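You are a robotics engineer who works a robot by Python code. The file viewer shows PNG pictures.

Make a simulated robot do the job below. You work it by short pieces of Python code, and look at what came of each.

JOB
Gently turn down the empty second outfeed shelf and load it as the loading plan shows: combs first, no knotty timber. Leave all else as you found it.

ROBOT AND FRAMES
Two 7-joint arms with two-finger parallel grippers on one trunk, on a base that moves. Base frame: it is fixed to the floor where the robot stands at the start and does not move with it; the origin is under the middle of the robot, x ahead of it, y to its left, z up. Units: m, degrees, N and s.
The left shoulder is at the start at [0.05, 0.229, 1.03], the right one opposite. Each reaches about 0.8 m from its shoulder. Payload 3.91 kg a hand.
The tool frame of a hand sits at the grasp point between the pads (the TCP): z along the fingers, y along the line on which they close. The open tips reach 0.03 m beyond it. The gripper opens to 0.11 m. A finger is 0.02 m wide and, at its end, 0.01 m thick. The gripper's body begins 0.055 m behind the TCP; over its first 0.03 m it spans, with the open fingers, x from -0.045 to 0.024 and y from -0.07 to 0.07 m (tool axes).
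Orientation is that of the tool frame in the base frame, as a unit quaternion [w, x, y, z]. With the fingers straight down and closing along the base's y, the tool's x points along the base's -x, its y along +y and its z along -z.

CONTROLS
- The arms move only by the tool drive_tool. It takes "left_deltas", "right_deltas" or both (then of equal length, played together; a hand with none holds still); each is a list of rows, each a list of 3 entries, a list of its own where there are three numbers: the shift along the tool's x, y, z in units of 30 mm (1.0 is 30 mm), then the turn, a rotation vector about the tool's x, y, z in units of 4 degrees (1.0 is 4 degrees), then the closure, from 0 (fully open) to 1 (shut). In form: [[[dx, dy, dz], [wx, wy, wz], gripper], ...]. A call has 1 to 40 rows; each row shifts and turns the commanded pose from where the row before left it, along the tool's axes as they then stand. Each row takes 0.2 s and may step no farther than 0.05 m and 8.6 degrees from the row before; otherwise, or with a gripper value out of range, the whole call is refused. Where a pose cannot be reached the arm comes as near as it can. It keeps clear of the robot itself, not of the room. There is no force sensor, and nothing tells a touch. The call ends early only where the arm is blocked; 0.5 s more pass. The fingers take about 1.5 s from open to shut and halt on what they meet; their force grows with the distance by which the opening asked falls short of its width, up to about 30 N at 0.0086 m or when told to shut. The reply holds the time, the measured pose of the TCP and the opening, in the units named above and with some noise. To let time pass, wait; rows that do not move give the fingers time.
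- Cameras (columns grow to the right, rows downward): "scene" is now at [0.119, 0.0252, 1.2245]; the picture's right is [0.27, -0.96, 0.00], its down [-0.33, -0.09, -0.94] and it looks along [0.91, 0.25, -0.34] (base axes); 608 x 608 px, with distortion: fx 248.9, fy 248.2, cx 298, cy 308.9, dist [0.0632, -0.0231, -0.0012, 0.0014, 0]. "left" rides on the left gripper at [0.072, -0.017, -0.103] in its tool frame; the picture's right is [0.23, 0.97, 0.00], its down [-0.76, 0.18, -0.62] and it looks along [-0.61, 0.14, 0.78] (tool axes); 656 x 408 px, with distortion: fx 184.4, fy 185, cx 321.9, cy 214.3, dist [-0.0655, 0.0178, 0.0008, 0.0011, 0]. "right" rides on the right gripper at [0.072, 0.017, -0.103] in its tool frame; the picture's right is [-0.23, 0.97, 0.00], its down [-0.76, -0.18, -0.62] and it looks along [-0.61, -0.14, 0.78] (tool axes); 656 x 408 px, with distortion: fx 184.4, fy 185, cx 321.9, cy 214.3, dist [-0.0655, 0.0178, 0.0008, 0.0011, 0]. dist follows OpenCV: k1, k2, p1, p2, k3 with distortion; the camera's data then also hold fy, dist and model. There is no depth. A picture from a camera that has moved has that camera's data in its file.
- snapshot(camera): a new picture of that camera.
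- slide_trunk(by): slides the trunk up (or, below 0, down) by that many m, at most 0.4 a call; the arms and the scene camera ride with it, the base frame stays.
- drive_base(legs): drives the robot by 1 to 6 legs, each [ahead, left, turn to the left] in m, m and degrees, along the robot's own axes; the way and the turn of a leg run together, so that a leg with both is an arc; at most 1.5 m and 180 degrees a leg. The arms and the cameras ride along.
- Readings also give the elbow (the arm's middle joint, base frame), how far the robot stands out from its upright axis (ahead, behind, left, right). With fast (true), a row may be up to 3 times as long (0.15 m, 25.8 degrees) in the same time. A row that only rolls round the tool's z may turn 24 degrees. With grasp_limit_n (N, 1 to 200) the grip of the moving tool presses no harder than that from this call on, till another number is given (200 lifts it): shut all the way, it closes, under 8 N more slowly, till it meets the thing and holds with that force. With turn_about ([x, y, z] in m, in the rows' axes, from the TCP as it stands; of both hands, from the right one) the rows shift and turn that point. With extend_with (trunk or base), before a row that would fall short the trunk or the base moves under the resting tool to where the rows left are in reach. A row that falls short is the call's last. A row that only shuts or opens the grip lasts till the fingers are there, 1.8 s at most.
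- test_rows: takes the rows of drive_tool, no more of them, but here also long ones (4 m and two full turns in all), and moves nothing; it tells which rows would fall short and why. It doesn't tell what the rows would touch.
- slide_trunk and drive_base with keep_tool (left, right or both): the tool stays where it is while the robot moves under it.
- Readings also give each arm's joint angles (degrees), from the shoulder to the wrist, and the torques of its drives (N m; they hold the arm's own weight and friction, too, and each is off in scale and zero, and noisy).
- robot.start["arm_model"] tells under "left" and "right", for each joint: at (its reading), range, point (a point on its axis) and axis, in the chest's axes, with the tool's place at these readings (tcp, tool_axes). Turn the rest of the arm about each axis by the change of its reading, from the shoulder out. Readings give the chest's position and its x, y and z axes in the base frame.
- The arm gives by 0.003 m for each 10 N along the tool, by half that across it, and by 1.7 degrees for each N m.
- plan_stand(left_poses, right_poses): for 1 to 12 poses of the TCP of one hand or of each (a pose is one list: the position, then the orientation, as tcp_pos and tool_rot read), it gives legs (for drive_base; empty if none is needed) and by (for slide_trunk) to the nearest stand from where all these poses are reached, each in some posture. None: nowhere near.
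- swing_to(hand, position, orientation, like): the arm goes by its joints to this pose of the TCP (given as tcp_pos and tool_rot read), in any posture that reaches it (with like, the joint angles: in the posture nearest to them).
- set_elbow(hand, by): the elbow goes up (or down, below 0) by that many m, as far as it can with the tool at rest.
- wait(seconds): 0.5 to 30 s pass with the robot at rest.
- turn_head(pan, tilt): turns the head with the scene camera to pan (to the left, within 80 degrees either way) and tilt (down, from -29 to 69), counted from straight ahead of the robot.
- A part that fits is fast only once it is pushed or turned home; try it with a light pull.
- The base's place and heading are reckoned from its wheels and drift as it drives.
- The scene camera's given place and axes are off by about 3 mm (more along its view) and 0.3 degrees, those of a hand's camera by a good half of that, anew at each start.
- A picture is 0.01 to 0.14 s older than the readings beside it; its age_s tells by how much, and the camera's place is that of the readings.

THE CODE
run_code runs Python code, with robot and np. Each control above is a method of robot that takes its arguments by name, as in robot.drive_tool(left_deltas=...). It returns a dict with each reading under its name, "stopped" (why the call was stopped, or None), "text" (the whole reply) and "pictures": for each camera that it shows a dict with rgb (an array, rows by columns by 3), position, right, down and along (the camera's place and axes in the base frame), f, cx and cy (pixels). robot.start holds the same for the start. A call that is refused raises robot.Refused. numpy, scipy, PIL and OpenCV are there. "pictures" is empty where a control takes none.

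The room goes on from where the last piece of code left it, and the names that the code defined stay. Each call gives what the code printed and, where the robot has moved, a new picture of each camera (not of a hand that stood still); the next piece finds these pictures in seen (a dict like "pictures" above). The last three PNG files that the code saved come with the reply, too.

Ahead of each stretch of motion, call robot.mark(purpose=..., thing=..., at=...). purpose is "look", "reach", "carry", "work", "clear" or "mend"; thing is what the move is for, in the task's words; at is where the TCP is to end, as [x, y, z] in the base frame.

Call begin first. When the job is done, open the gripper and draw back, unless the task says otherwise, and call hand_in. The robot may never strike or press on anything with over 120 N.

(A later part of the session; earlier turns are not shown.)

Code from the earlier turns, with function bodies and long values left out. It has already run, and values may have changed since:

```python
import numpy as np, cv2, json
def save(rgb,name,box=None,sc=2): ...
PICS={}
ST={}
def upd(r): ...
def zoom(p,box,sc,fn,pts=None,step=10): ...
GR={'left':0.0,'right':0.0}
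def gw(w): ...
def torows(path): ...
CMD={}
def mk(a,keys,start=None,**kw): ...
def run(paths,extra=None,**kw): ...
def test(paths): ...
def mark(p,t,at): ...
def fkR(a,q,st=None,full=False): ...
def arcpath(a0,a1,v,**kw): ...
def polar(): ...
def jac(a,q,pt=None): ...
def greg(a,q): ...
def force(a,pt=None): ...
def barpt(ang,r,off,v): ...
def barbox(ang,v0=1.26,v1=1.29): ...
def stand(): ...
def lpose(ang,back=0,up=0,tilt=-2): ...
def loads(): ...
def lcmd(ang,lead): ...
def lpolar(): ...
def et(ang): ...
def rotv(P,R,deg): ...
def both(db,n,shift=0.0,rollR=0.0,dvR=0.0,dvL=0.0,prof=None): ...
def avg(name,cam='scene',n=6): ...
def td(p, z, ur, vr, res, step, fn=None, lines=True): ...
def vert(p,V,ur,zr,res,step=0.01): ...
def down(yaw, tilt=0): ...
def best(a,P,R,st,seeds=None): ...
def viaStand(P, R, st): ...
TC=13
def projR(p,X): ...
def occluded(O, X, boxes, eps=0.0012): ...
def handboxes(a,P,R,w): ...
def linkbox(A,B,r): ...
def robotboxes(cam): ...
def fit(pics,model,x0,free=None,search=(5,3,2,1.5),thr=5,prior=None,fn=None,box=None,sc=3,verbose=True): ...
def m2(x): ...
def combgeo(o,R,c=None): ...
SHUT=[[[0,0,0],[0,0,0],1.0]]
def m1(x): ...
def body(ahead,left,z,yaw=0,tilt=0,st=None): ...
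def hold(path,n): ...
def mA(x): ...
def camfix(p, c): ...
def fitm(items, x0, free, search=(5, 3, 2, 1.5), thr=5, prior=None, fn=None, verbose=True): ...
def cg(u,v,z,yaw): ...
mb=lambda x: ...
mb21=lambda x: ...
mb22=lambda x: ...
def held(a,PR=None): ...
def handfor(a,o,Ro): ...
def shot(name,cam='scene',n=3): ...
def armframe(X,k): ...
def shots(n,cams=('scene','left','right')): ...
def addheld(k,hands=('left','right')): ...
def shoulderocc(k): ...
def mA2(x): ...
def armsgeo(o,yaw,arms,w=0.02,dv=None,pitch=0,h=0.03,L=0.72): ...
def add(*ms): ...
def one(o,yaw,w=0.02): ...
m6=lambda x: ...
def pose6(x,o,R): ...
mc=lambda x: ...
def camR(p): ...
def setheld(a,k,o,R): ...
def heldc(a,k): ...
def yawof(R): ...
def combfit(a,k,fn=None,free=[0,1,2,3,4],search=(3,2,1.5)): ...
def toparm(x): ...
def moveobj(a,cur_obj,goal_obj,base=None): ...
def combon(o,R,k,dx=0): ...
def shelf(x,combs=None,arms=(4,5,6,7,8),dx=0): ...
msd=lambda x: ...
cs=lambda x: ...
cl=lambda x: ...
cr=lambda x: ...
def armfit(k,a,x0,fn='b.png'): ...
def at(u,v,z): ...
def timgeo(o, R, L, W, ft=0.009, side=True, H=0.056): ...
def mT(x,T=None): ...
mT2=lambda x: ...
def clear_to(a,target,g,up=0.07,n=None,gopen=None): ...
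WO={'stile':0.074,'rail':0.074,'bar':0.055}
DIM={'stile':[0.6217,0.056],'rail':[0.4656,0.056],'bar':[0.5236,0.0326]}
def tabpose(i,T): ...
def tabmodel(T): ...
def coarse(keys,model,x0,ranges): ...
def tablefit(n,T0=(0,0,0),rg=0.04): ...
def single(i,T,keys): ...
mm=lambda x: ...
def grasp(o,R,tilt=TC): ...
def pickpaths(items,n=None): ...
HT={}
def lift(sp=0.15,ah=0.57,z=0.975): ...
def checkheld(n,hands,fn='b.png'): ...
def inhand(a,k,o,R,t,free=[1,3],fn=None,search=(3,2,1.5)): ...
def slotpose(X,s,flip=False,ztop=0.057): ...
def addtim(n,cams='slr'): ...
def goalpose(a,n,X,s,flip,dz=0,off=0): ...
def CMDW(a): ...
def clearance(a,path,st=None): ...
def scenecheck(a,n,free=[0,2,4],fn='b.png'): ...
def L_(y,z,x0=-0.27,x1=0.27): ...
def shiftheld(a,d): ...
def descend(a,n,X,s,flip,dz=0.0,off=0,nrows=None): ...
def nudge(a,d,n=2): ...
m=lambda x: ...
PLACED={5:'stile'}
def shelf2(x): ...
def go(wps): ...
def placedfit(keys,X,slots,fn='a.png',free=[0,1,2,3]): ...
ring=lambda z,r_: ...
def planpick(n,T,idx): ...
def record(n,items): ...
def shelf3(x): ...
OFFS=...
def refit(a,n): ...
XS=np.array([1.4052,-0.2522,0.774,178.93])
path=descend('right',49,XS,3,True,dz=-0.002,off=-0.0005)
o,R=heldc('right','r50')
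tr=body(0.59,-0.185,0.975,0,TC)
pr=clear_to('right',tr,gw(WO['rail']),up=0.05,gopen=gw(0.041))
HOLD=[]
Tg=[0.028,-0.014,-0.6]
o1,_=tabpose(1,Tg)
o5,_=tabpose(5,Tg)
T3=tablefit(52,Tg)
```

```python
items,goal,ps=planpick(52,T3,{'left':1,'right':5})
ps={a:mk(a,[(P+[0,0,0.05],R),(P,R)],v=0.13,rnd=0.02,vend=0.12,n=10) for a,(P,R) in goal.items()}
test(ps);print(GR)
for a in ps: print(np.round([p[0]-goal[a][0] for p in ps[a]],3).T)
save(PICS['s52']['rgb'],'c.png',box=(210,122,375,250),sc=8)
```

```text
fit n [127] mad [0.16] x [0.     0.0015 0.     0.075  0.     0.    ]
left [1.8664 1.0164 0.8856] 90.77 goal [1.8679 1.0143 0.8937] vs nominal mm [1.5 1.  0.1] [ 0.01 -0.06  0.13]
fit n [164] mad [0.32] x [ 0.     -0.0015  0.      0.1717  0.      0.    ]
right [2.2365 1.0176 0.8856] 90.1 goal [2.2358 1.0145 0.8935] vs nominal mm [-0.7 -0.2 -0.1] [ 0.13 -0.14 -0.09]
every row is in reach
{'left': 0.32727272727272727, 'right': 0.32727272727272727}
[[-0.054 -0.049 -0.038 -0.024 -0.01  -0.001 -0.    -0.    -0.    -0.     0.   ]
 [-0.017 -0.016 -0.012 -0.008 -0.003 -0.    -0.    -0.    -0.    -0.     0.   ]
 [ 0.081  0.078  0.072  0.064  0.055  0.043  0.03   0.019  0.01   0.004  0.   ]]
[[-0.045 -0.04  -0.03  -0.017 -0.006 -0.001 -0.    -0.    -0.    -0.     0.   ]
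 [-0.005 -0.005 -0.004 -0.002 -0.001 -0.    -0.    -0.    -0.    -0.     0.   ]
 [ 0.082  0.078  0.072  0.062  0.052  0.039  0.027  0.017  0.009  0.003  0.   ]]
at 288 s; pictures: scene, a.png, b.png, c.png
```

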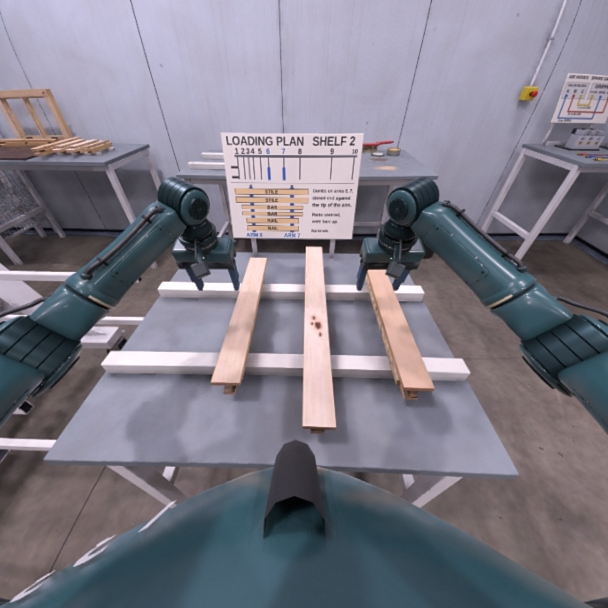

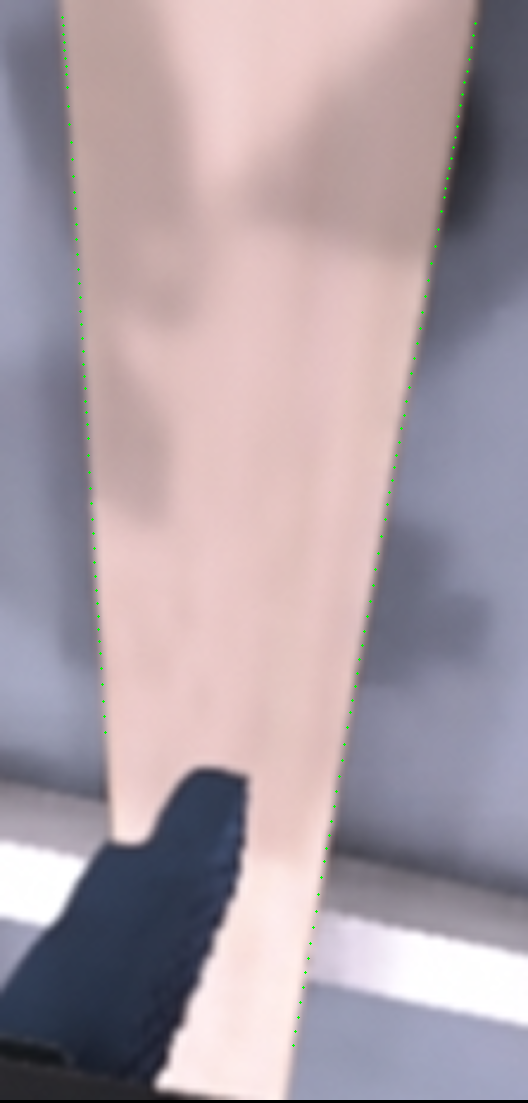

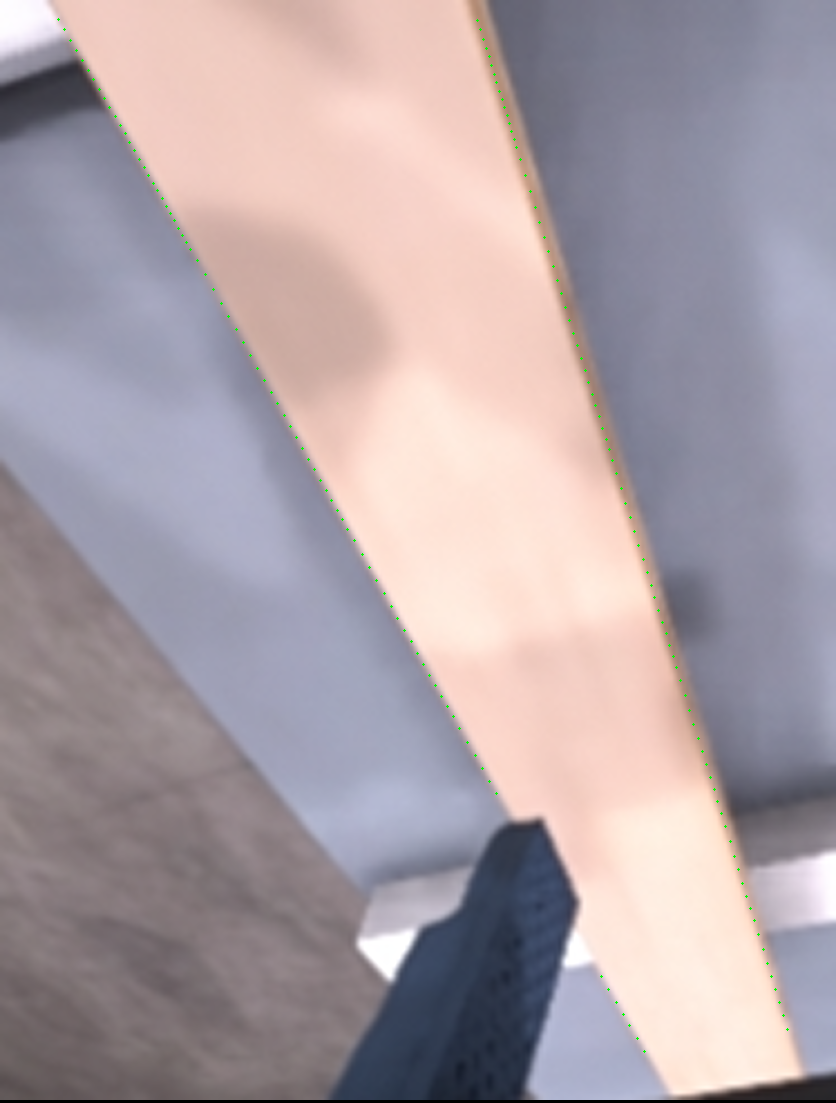

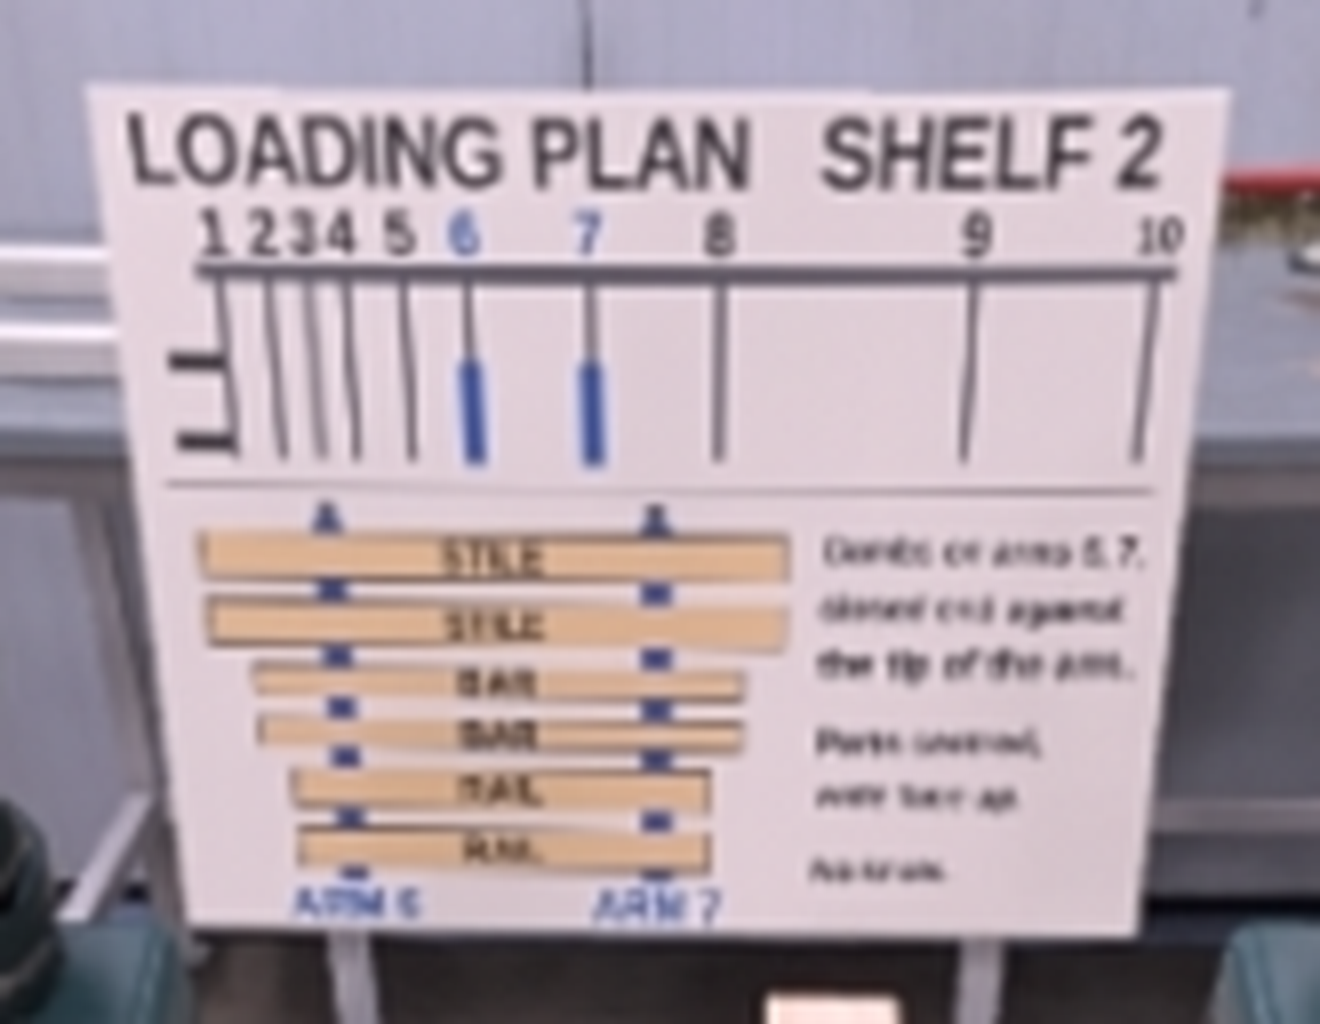

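```python
mark('reach','the two rails',goal['left'][0])
r=run(ps,extra={'left':SHUT,'right':SHUT});loads()
shots(53)
record(53,items)
X0=np.array([1.388+0.035,-0.256-0.015,0.774,179.6])
for h in (180,185,190,195,200,205):
    for v in(-0.18,-0.21,-0.24):
        st=(X0[0]+0.395,v,h,1.149)
        P,Rg=grasp(*slotpose(X0,2));ql=best('left',P,Rg,st,[ST['left_joint angles']])
        P,Rg=grasp(*slotpose(X0,1,True));qr=best('right',P,Rg,st,[ST['right_joint angles']])
        print(h,v,ql,qr)
```

```text
left rows 11 err mm [ 1.2  1.9 -0.1] deg [-0.2  0.1 -0.1]
right rows 11 err mm [-0.4  0.5 -1.5] deg [ 0.   0.1 -0.2]
t 291.8 stopped None | base R [2.0214 0.4106] 92.3 | chest z 1.1502 out [0.635, 0.295, 0.377, 0.447]
  left R [1.8691 1.0163 0.8936] w 0.0558 q [61.2, 16.5, -51.0, 69.0, 44.7, -94.1, 35.2] elb [1.7121 0.7262 1.0149]
  right R [2.2354 1.015  0.892 ] w 0.0558 q [57.3, 30.3, -47.7, 77.1, 49.1, -93.6, 32.9] elb [2.3846 0.7181 1.0108]
   R [-0.2 -0.6 -0.1] 0.6  L [ 0.2 -0.1 -0.6] 0.7 | tq [14.54, 1.54, 4.67, 3.28, -0.09, 0.12, -0.06] [15.48, 0.25, 4.62, 3.12, 0.04, 0.22, 0.04]
coarse [0. 0. 0. 0. 0. 0.]
fit n [140] mad [0.27] x [ 0.   0.   0.  -0.1  0.   0. ]
left [1.8664 1.0164 0.8856] 90.67 G [0.0017 0.0027 0.0078] GC diff mm [-2.   0.4 -0.3] [ 0.04 -0.21 -0.06]
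coarse [0.  0.  0.  0.5 0.  0. ]
fit n [131] mad [0.5] x [ 0.     -0.0004  0.     -0.2849  0.      0.    ]
right [2.2369 1.0176 0.8856] 89.81 G [-0.0011 -0.0015  0.0068] GC diff mm [ 0.4 -0.   0.6] [-0.28 -0.1  -0.1 ]
180 -0.18 [54, 45, -56, 82, 76, -86, -62] None
180 -0.21 [54, 43, -58, 84, 75, -86, -58] None
180 -0.24 [55, 40, -59, 84, 74, -86, -54] [67, -17, -82, 55, 67, -77, -19]
185 -0.18 [58, 37, -59, 76, 75, -87, -64] None
185 -0.21 [58, 35, -61, 77, 74, -87, -60] [67, -16, -80, 53, 66, -77, -17]
185 -0.24 [59, 32, -62, 78, 73, -86, -57] [63, -10, -76, 63, 62, -81, -16]
190 -0.18 [61, 29, -62, 70, 74, -87, -67] [67, -16, -79, 51, 66, -76, -15]
190 -0.21 [61, 27, -63, 71, 73, -87, -63] [64, -10, -75, 61, 61, -80, -14]
190 -0.24 [61, 24, -64, 71, 72, -87, -60] [62, -4, -74, 70, 60, -82, -12]
195 -0.18 [64, 21, -64, 62, 74, -87, -70] [64, -9, -74, 59, 60, -80, -12]
195 -0.21 [63, 19, -65, 63, 72, -87, -67] [62, -3, -73, 68, 59, -82, -10]
195 -0.24 [64, 16, -66, 64, 72, -87, -63] [60, 3, -72, 76, 59, -84, -8]
200 -0.18 [66, 12, -66, 53, 73, -87, -75] [62, -2, -71, 66, 58, -82, -8]
200 -0.21 [66, 10, -67, 55, 72, -86, -71] [60, 4, -70, 75, 58, -84, -6]
200 -0.24 [66, 7, -67, 56, 71, -86, -68] [58, 10, -70, 82, 58, -85, -5]
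205 -0.18 [69, 3, -66, 42, 72, -86, -80] [60, 5, -69, 73, 57, -84, -4]
205 -0.21 [68, 1, -68, 44, 72, -86, -76] [58, 11, -68, 81, 57, -85, -3]
205 -0.24 [68, -2, -69, 45, 72, -85, -73] [57, 16, -68, 88, 58, -86, -2]
at 292 s; pictures: scene, right, left, a.png, b.png
```

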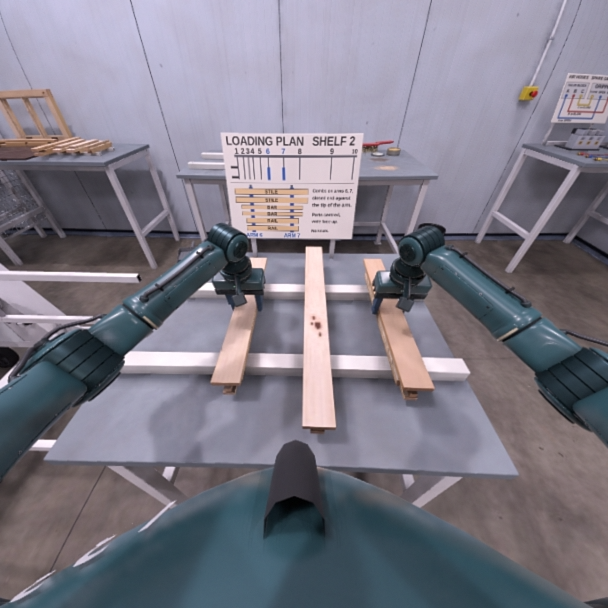

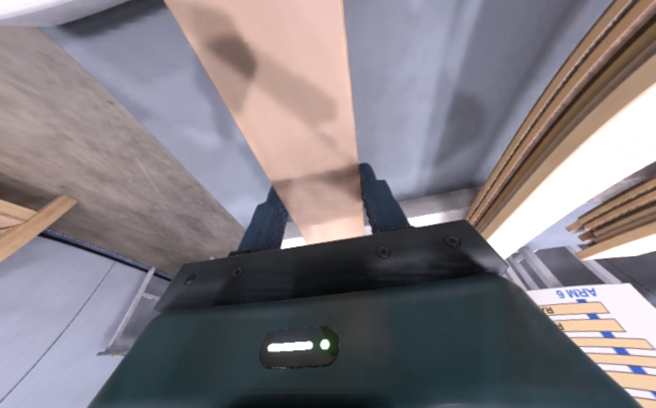

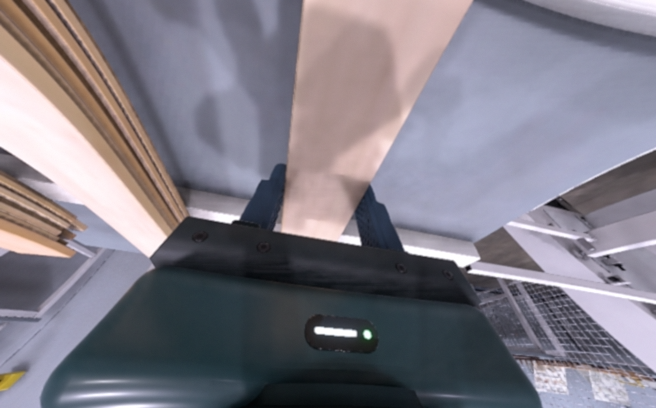

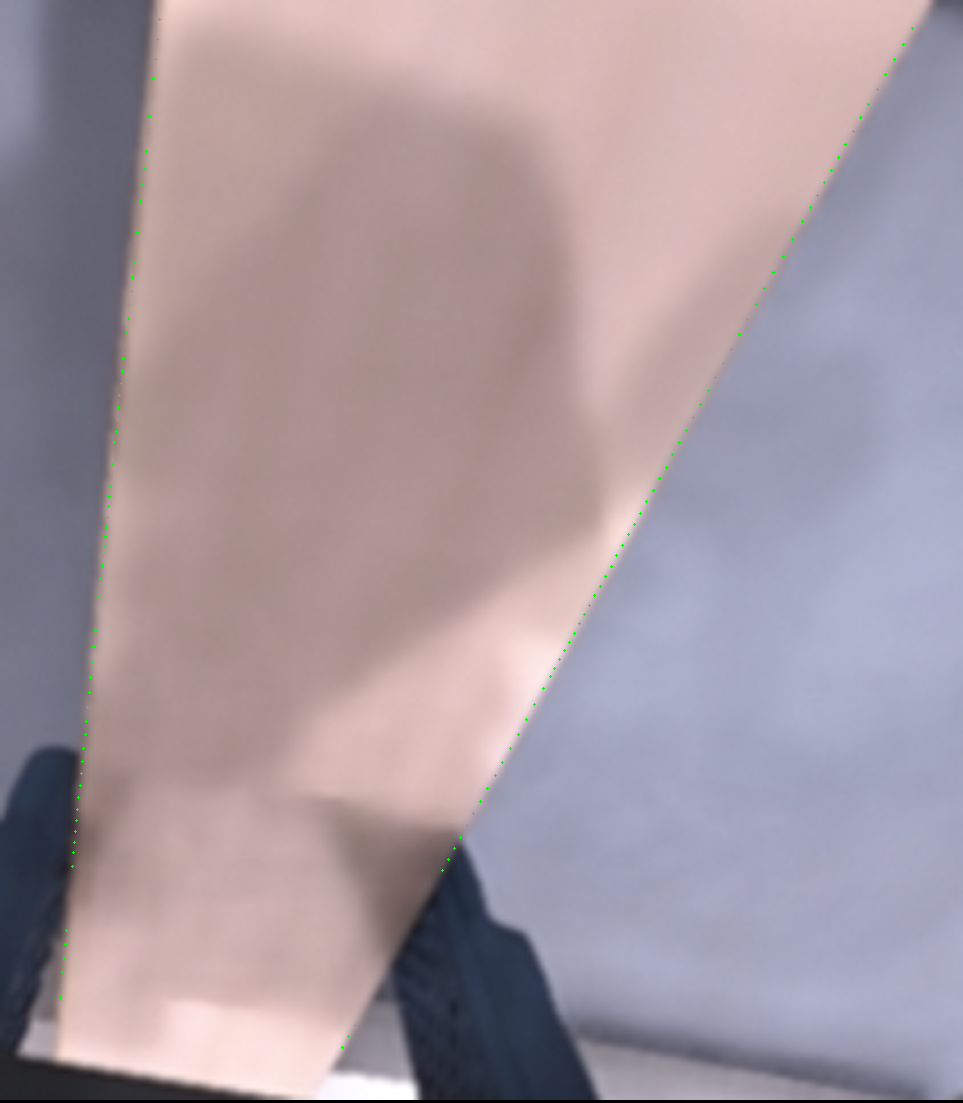

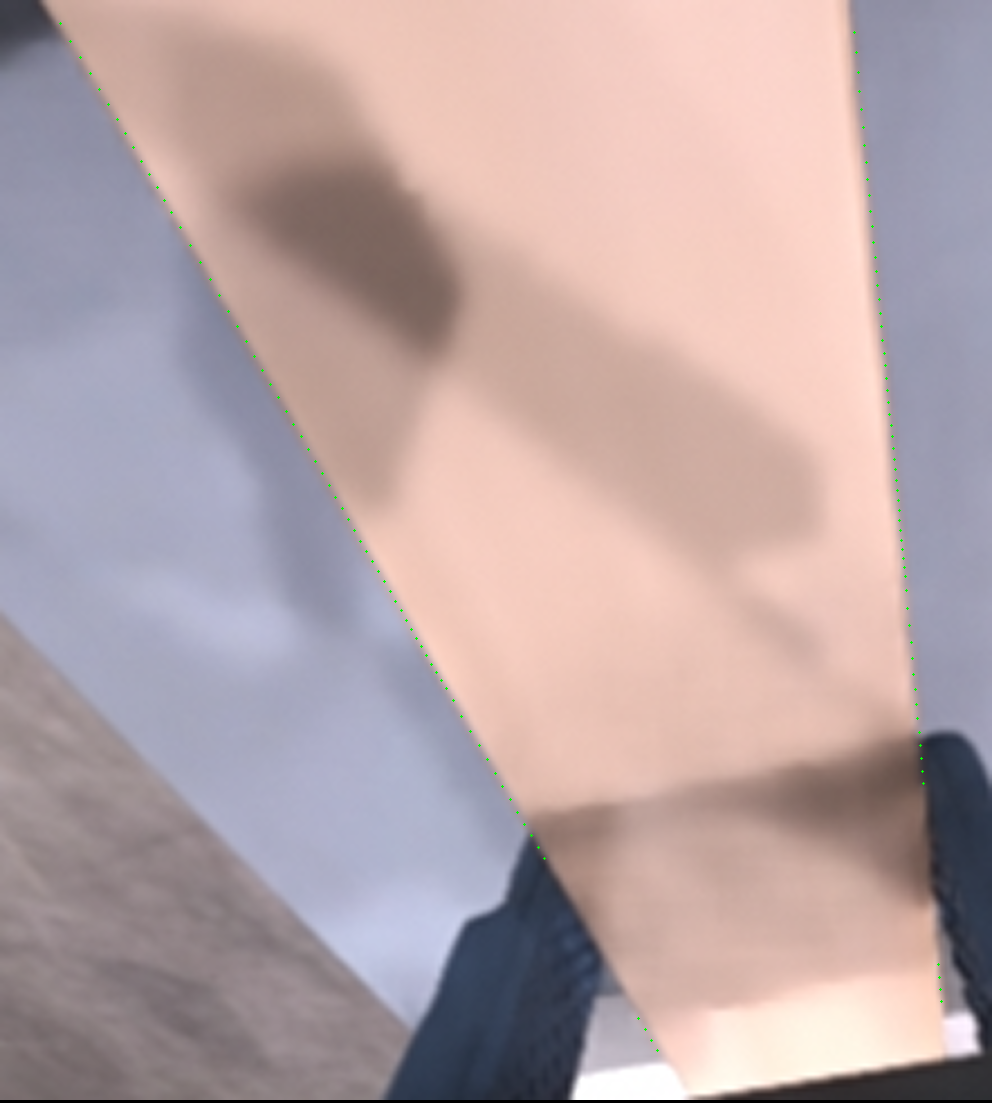

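```python
X0=np.array([1.423,-0.265,0.774,179.2]);ST3=(1.823,-0.215,196.5)
o,R=slotpose(X0,2);Pw,Rw=moveobj('left',held('left'),(o+[0,0,0.135],R));Pn,Rn=viaStand(Pw,Rw,ST3)
P,R=CMD['left']
pl=mk('left',[(P+[0,0,0.04],None),(P+[0,0,0.075],None),(Pn,Rn)],start=(P,R),v=0.13,w=32,acc=0.2,rnd=0.02)
P,R=CMD['right']
pr=mk('right',[(P+[0,0,0.04],None),(P+[0,0,0.075],None),body(0.54,-0.32,0.975,0,TC)],start=(P,R),v=0.12,acc=0.2,rnd=0.025,n=12)
print(len(pl),Pn);clearance('left',pl);clearance('right',pr)
def gap(pl,pr):
    out=[]
    for i in range(max(len(pl),len(pr))):
        A=pl[min(i,len(pl)-1)];B=pr[min(i,len(pr)-1)];S=[]
        for a,(P,R,g) in(('left',A),('right',B)):
            pts=[P+R@[0,y,z] for y in(-0.07,0,0.07) for z in(0.02,-0.06,-0.12)]+[P+R@[0.072,0,-0.103]]
            if a in HOLD:
                o,Ro=held(a,(P,R));L,W=DIM[HT[a]];pts+=[o+Ro@[x,y,z] for x in np.linspace(-L/2,L/2,25) for y in(-W/2,W/2) for z in(0,-0.05)]
            S.append(np.array(pts))
        out.append(np.linalg.norm(S[0][:,None]-S[1][None],axis=-1).min())
    print('gap',np.round(out,3))
HOLD=['left','right'];gap(pl,pr)
print('left z',np.round([p[0][2] for p in pl],3),'yaw',np.round([yawof(held('left',p[:2])[1]) for p in pl]))
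t=test({'left':pl,'right':pr})
```

```text
23 [1.9335 0.9649 0.974 ]
axis-to-timber [0.169 0.167 0.162 0.155 0.146 0.135 0.125 0.118 0.115 0.115 0.116 0.116 0.118 0.124 0.134 0.146 0.156 0.162 0.167 0.171 0.174 0.175 0.176] q end [  73.   15.  -57.   68.   74. -103.  -60.] err 0.0
axis-to-timber [0.164 0.162 0.159 0.154 0.149 0.143 0.139 0.136 0.133 0.13  0.128 0.127 0.126] q end [  58.   47.  -41.   93.   61. -102.   30.] err 0.0
gap [0.227 0.227 0.228 0.228 0.228 0.225 0.234 0.246 0.24  0.229 0.219 0.206 0.193 0.177 0.164 0.139 0.117 0.101 0.094 0.093 0.086 0.087 0.089]
left z [0.894 0.902 0.919 0.944 0.967 0.969 0.969 0.97  0.97  0.97  0.971 0.971 0.971 0.972 0.972 0.972 0.972 0.973 0.973 0.973 0.974 0.974 0.974] yaw [ 91.  91.  91.  91.  89.  83.  77.  71.  65.  58.  52.  46.  40.  34.  28.  22.  16.   9.   3. 357. 351. 347. 345.]
every row is in reach
at 292 s; pictures: scene
```

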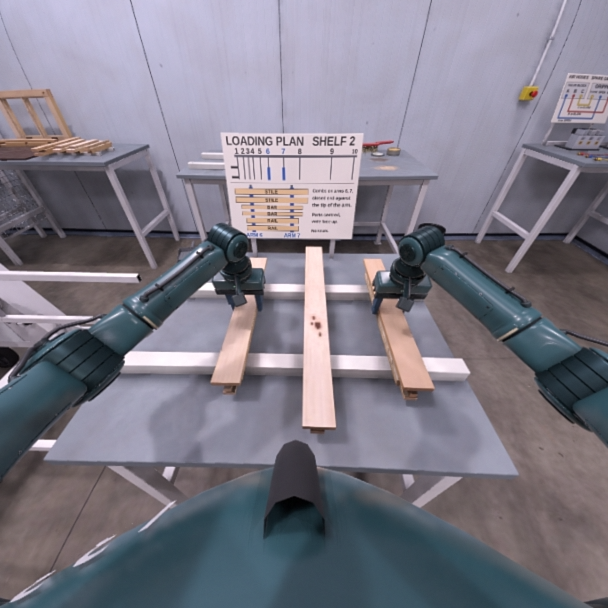

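```python
mark('carry','first rail to its slot in the combs',Pw-[0,0,0.135])
r=run({'left':pl,'right':pr});loads();ONTAB=[3]
shots(54);addtim(54)
for a in HOLD: refit(a,54)
z=scenecheck('left',54,[0,2,4],'a.png');z=scenecheck('right',54,[0,2,4],'b.png')
```

```text
left rows 22 err mm [-1.   0.1  0. ] deg [0.2 0.  0. ]
right rows 22 err mm [-1.3  1.2  0.3] deg [0.2 0.  0. ]
t 297.4 stopped None | base R [2.0214 0.4106] 92.3 | chest z 1.1489 out [0.618, 0.295, 0.367, 0.518]
  left R [1.9325 0.965  0.974 ] w 0.0557 q [71.9, 14.9, -54.5, 68.9, 72.6, -104.1, -60.4] elb [1.7189 0.7467 1.0658]
  right R [2.3182 0.9642 0.9753] w 0.0558 q [57.5, 46.2, -39.5, 92.9, 60.2, -103.5, 29.2] elb [2.4596 0.6792 1.0403]
   R [ 0.1 -0.4  4.2] 4.2  L [-0.3 -0.2  5. ] 5.0 | tq [14.84, 3.71, 6.45, 2.74, -0.14, 0.33, -0.11] [18.21, 0.01, 6.46, 3.2, 0.42, 0.2, 0.07]
fit n [130] mad [0.35] x [ 0.     -0.0002  0.     -0.0352  0.      0.    ]
left held [1.9343 0.9669 0.9654] 344.98 [-0.0017  0.0039  0.9996]
fit n [133] mad [0.39] x [ 0.     -0.      0.     -0.0634  0.      0.    ]
right held [2.3188 0.9669 0.9673] 92.27 [0.0043 0.0001 0.9998]
scene: d mm [-1.7  0.  -0.7] yaw pitch [ 0.   -0.42]
scene: d mm [-2.7  0.  -0.2] yaw pitch [0.   0.66]
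at 297 s; pictures: scene, right, left, a.png, b.png
```

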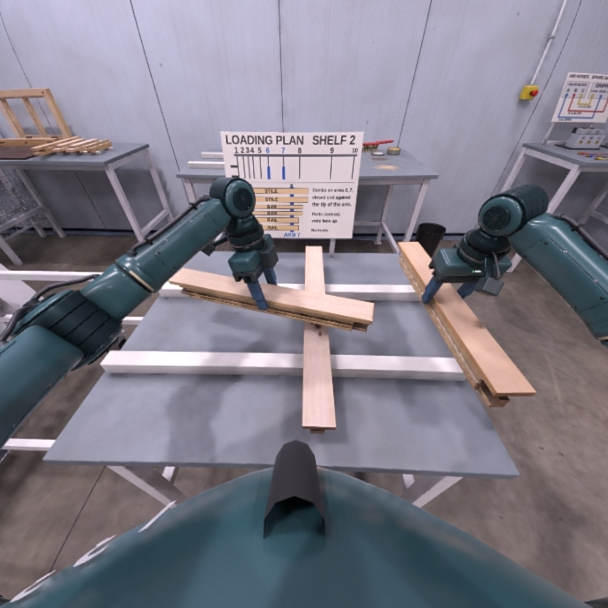

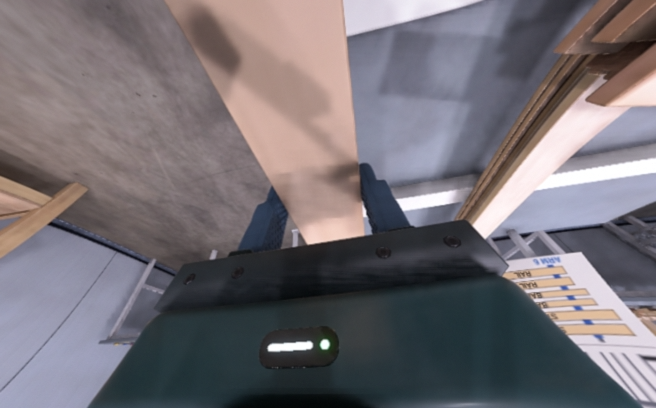

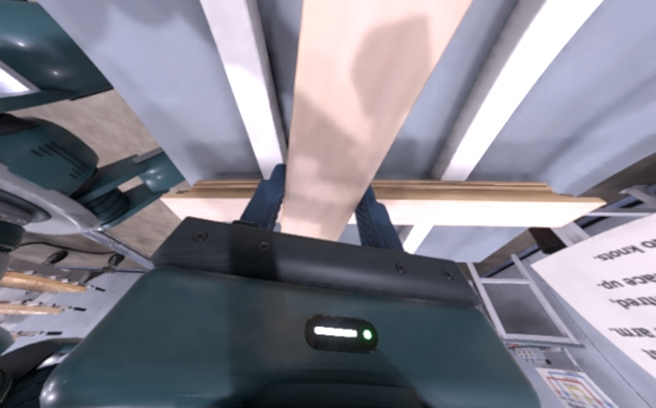

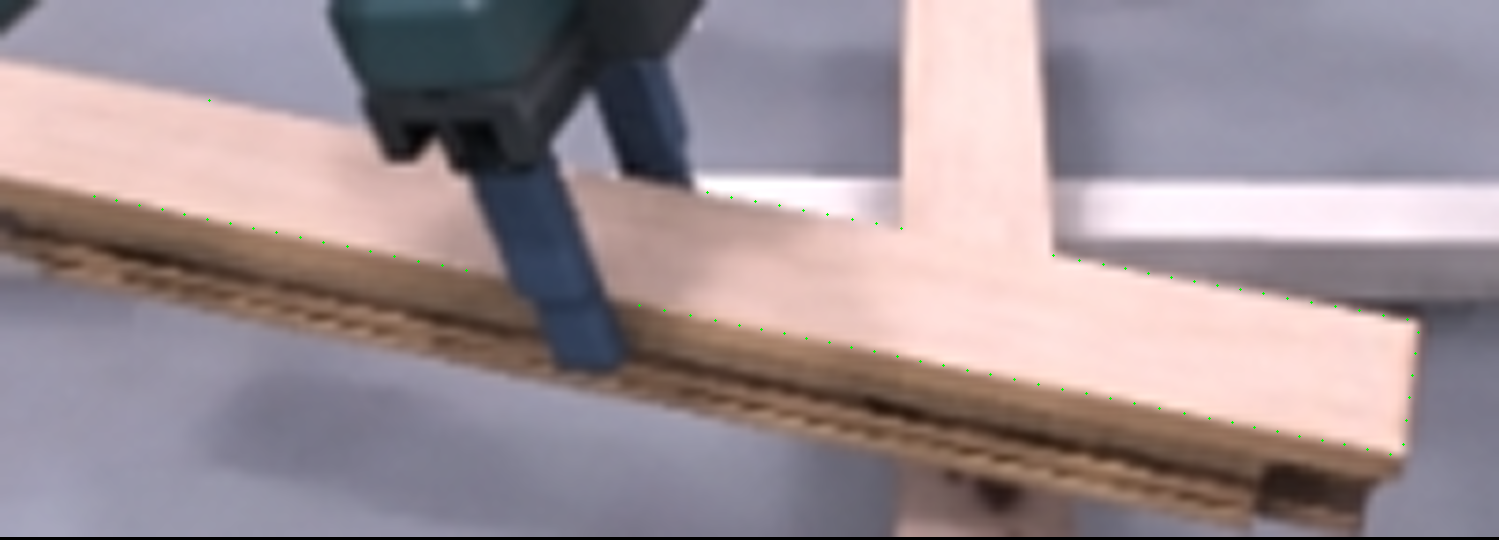

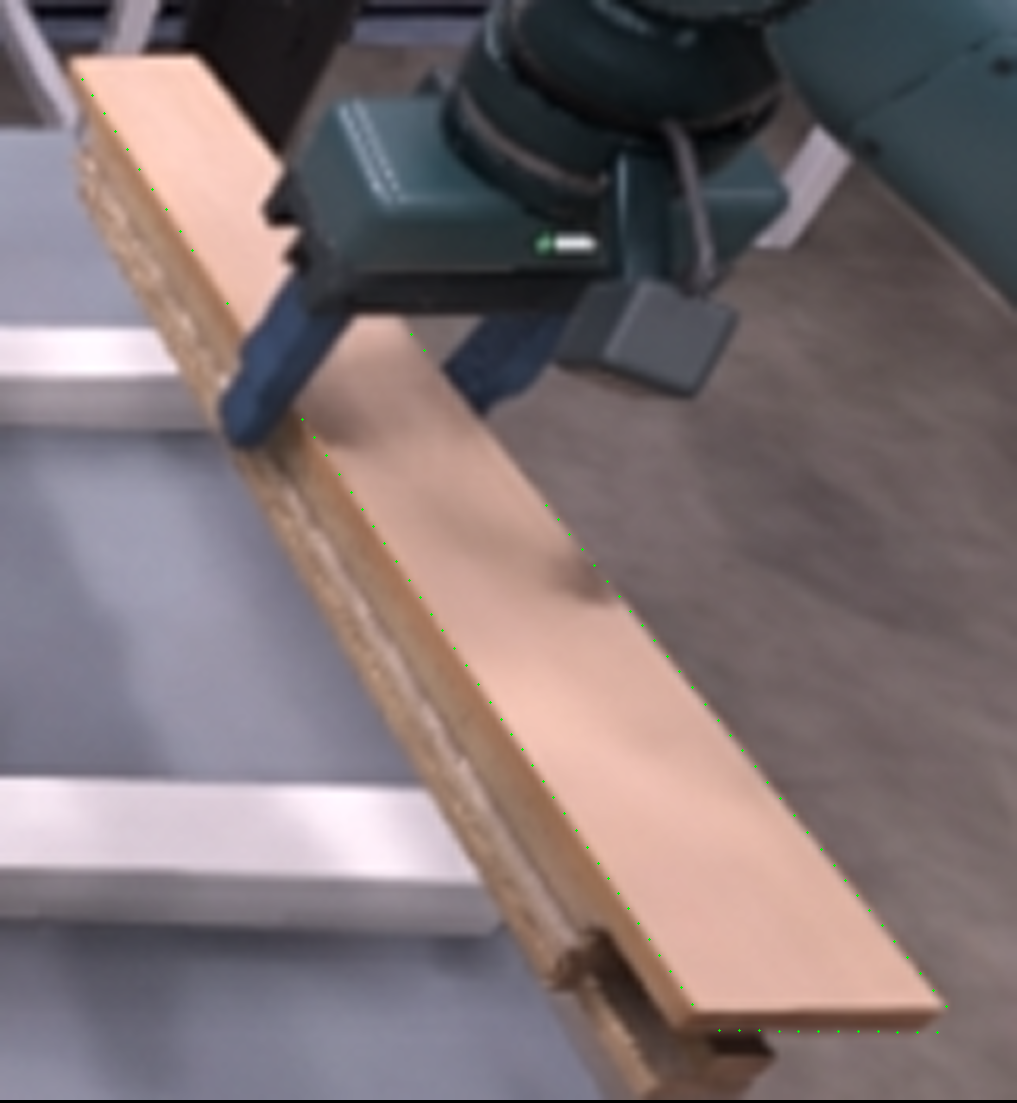

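```python
upd(robot.turn_head(pan=5,tilt=45))
r=go([(1.955,0.08,140),(1.819,-0.232,198)])
shots(55);addtim(55)
Xc=coarse(['s55','r55','l55'],shelf3,X0,{0:np.arange(-0.03,0.031,0.003),1:np.arange(-0.024,0.025,0.004),3:[-0.6,0,0.6]});print(Xc)
XX={c:fitm([(c+'55',shelf2,None)],Xc,[0,1,3],search=(4,3,2,1.5),fn={'s':'a.png','l':'b.png','r':None}[c]) for c in 'slr'}
refit('left',55)
for c,X in XX.items(): print(c,slotpose(X,2)[0],X[3]-90)
placedfit(['l55'],XX['l'],[3,4,5],free=[1,3],fn=None)
z=scenecheck('left',55,[0,2,4],'c.png');z=scenecheck('left',55,[0,1,3],None)
```

```text
t 304.2 stopped None | base R [ 1.8201 -0.2074] -163.3 | chest z 1.1474 out [0.618, 0.295, 0.367, 0.518]
  left R [ 1.3151 -0.4292  0.9746] w 0.0557 q [71.9, 14.8, -54.5, 68.8, 72.6, -104.2, -60.4] elb [ 1.5781 -0.5847  1.0671]
  right R [ 1.2196 -0.0552  0.9757] w 0.0558 q [57.5, 46.2, -39.5, 92.8, 60.2, -103.6, 29.2] elb [1.4586 0.1475 1.0387]
[  1.411  -0.257   0.774 179.2  ]
fit n [285] mad [0.26] x [  1.4104  -0.2578   0.774  179.162 ]
fit n [39] mad [0.22] x [  1.3304  -0.2633   0.774  178.2779]
fit n [374] mad [0.48] x [  1.4121  -0.2556   0.774  179.4211]
fit n [144] mad [0.33] x [0.     0.0003 0.     0.3092 0.     0.    ]
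left held [ 1.311  -0.4286  0.965 ] 89.72 [-0.0032 -0.0001  0.9998]
s [ 1.2918 -0.4288  0.831 ] 89.16204368877302
l [ 1.2091 -0.4325  0.831 ] 88.27788480245587
r [ 1.2943 -0.4271  0.831 ] 89.42107179752446
slot 3 bar d along,across,up mm [0.  1.6 0. ] yaw 0.22
slot 4 bar d along,across,up mm [0.  4.1 0. ] yaw 0.39
slot 5 stile d along,across,up mm [ 0.  -1.8  0. ] yaw 0.62
scene: d mm [-3.   0.  -1.3] yaw pitch [ 0.  -0.2]
scene: d mm [-3.1 -1.4  0. ] yaw pitch [0.23 0.  ]
at 304 s; pictures: scene, right, left, a.png, b.png, c.png
```

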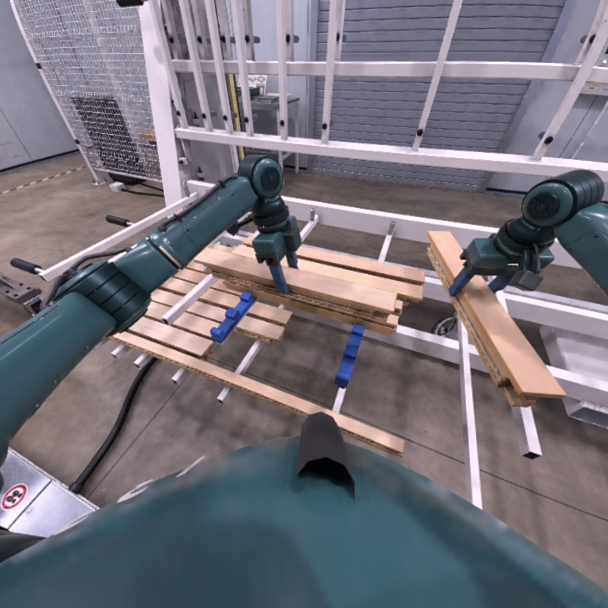

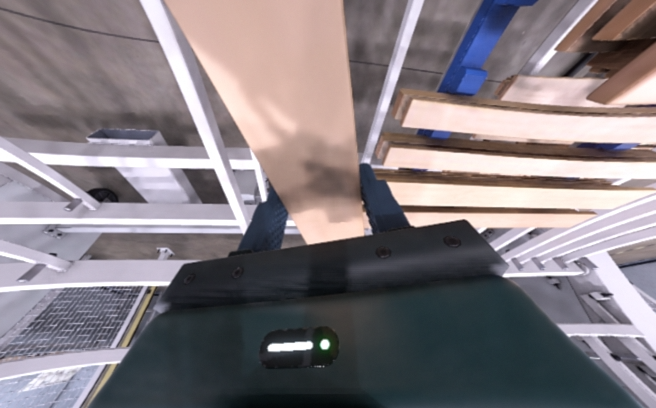

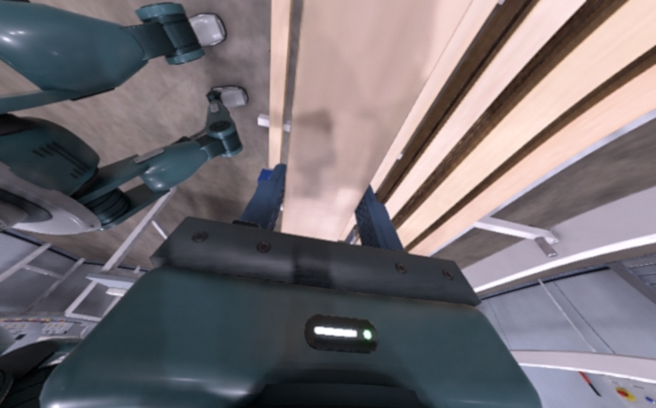

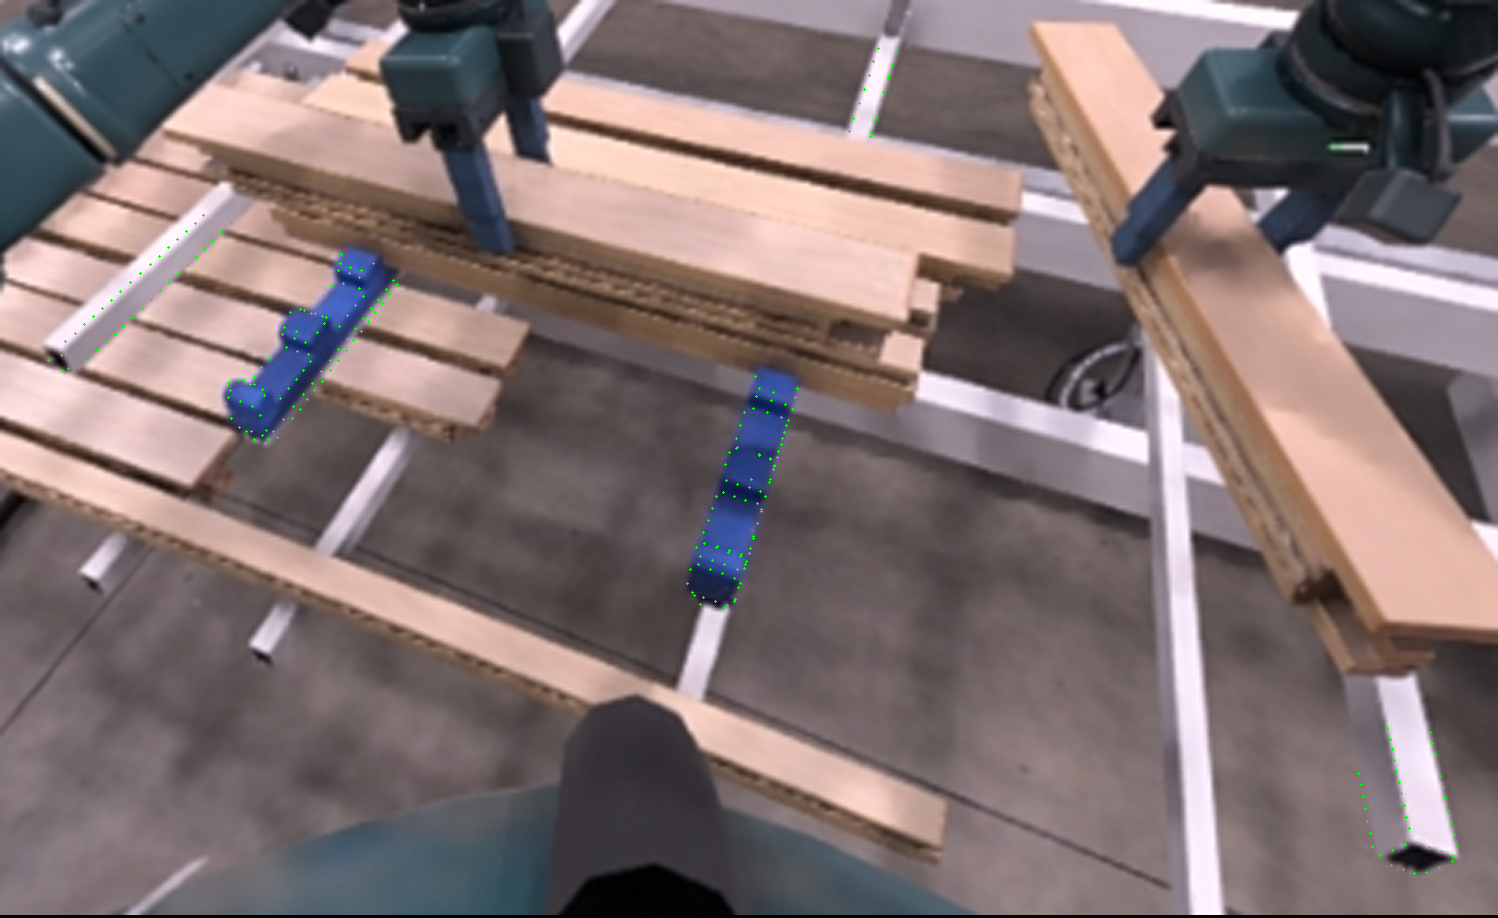

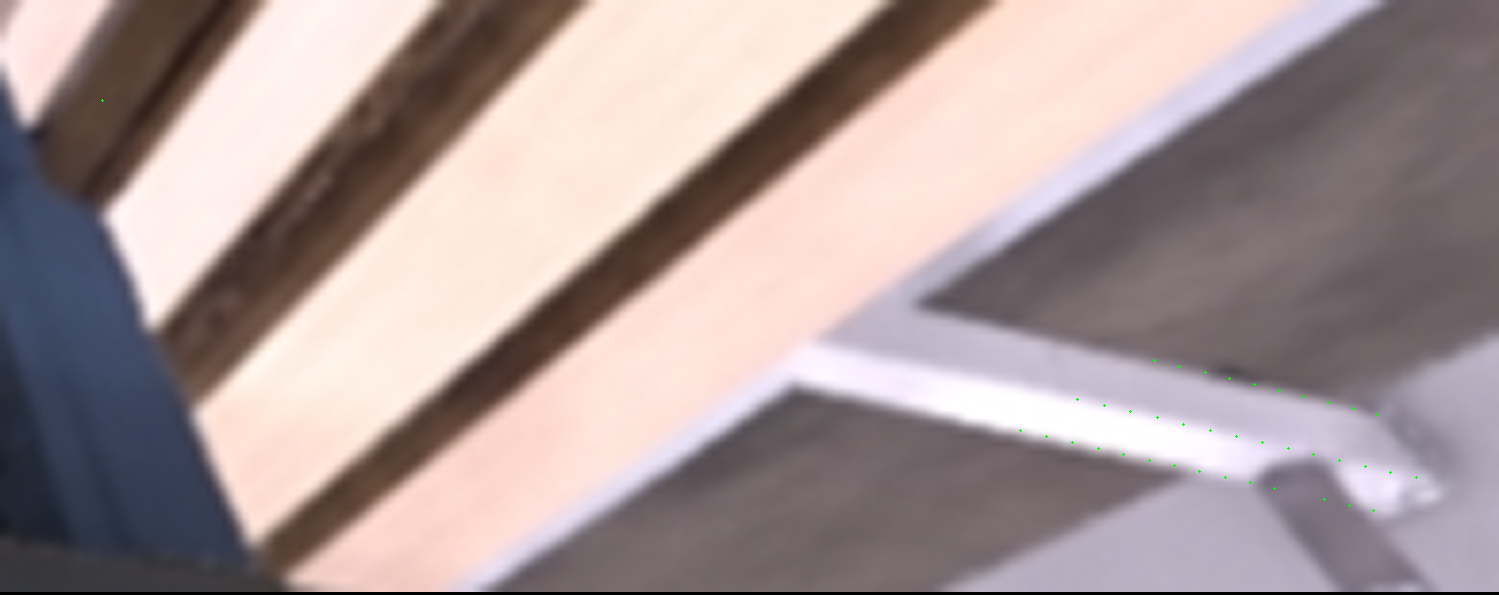

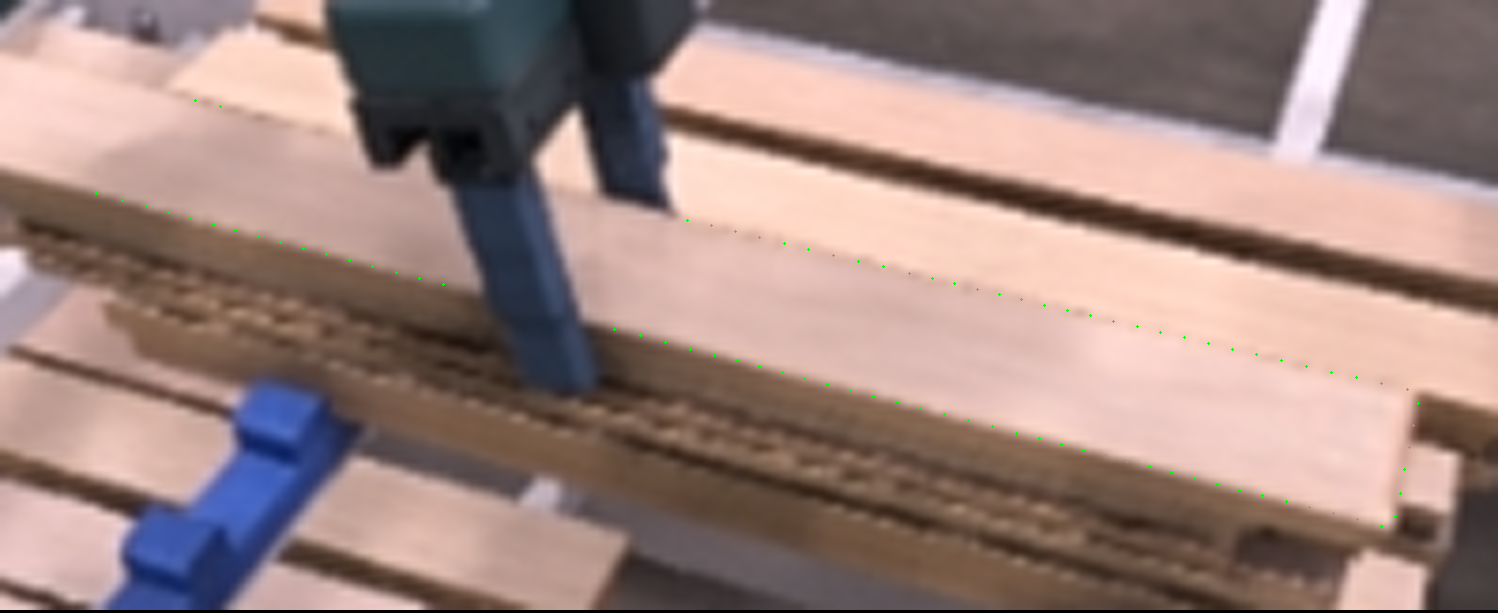

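```python
OFFS={3:0,4:-0.0015,5:0.0005,6:0}
Xm=(XX['s']+XX['r'])/2
Xl=fitm([('l55',shelf3,None)],Xm,[0,1,3],search=(3,2,1.5),fn='a.png');print(slotpose(Xl,2)[0])
Xs=fitm([('s55',shelf3,None)],Xm,[0,1,3],search=(3,2,1.5));print(slotpose(Xs,2)[0])
placedfit(['l55'],Xm,[3,4,5,6],free=[1,3],fn=None)
placedfit(['r55'],XX['r'],[3,4,5,6],free=[1,3],fn=None)
```

```text
fit n [711] mad [0.25] x [  1.4092  -0.2613   0.774  178.5461]
[ 1.2888 -0.431   0.831 ]
fit n [404] mad [0.33] x [  1.4084  -0.2576   0.774  179.2725]
[ 1.2902 -0.4288  0.831 ]
slot 3 bar d along,across,up mm [0.  3.1 0. ] yaw -0.79
slot 4 bar d along,across,up mm [0.  0.4 0. ] yaw 0.98
slot 5 stile d along,across,up mm [0.  0.8 0. ] yaw 1.57
slot 6 stile d along,across,up mm [0.  3.8 0. ] yaw -0.39
slot 3 bar d along,across,up mm [0.  0.7 0. ] yaw -0.26
slot 4 bar d along,across,up mm [0.  0.1 0. ] yaw -0.29
slot 5 stile d along,across,up mm [0.  1.8 0. ] yaw 0.09
slot 6 stile d along,across,up mm [ 0.  -0.4  0. ] yaw 0.42
at 304 s; pictures: a.png
```

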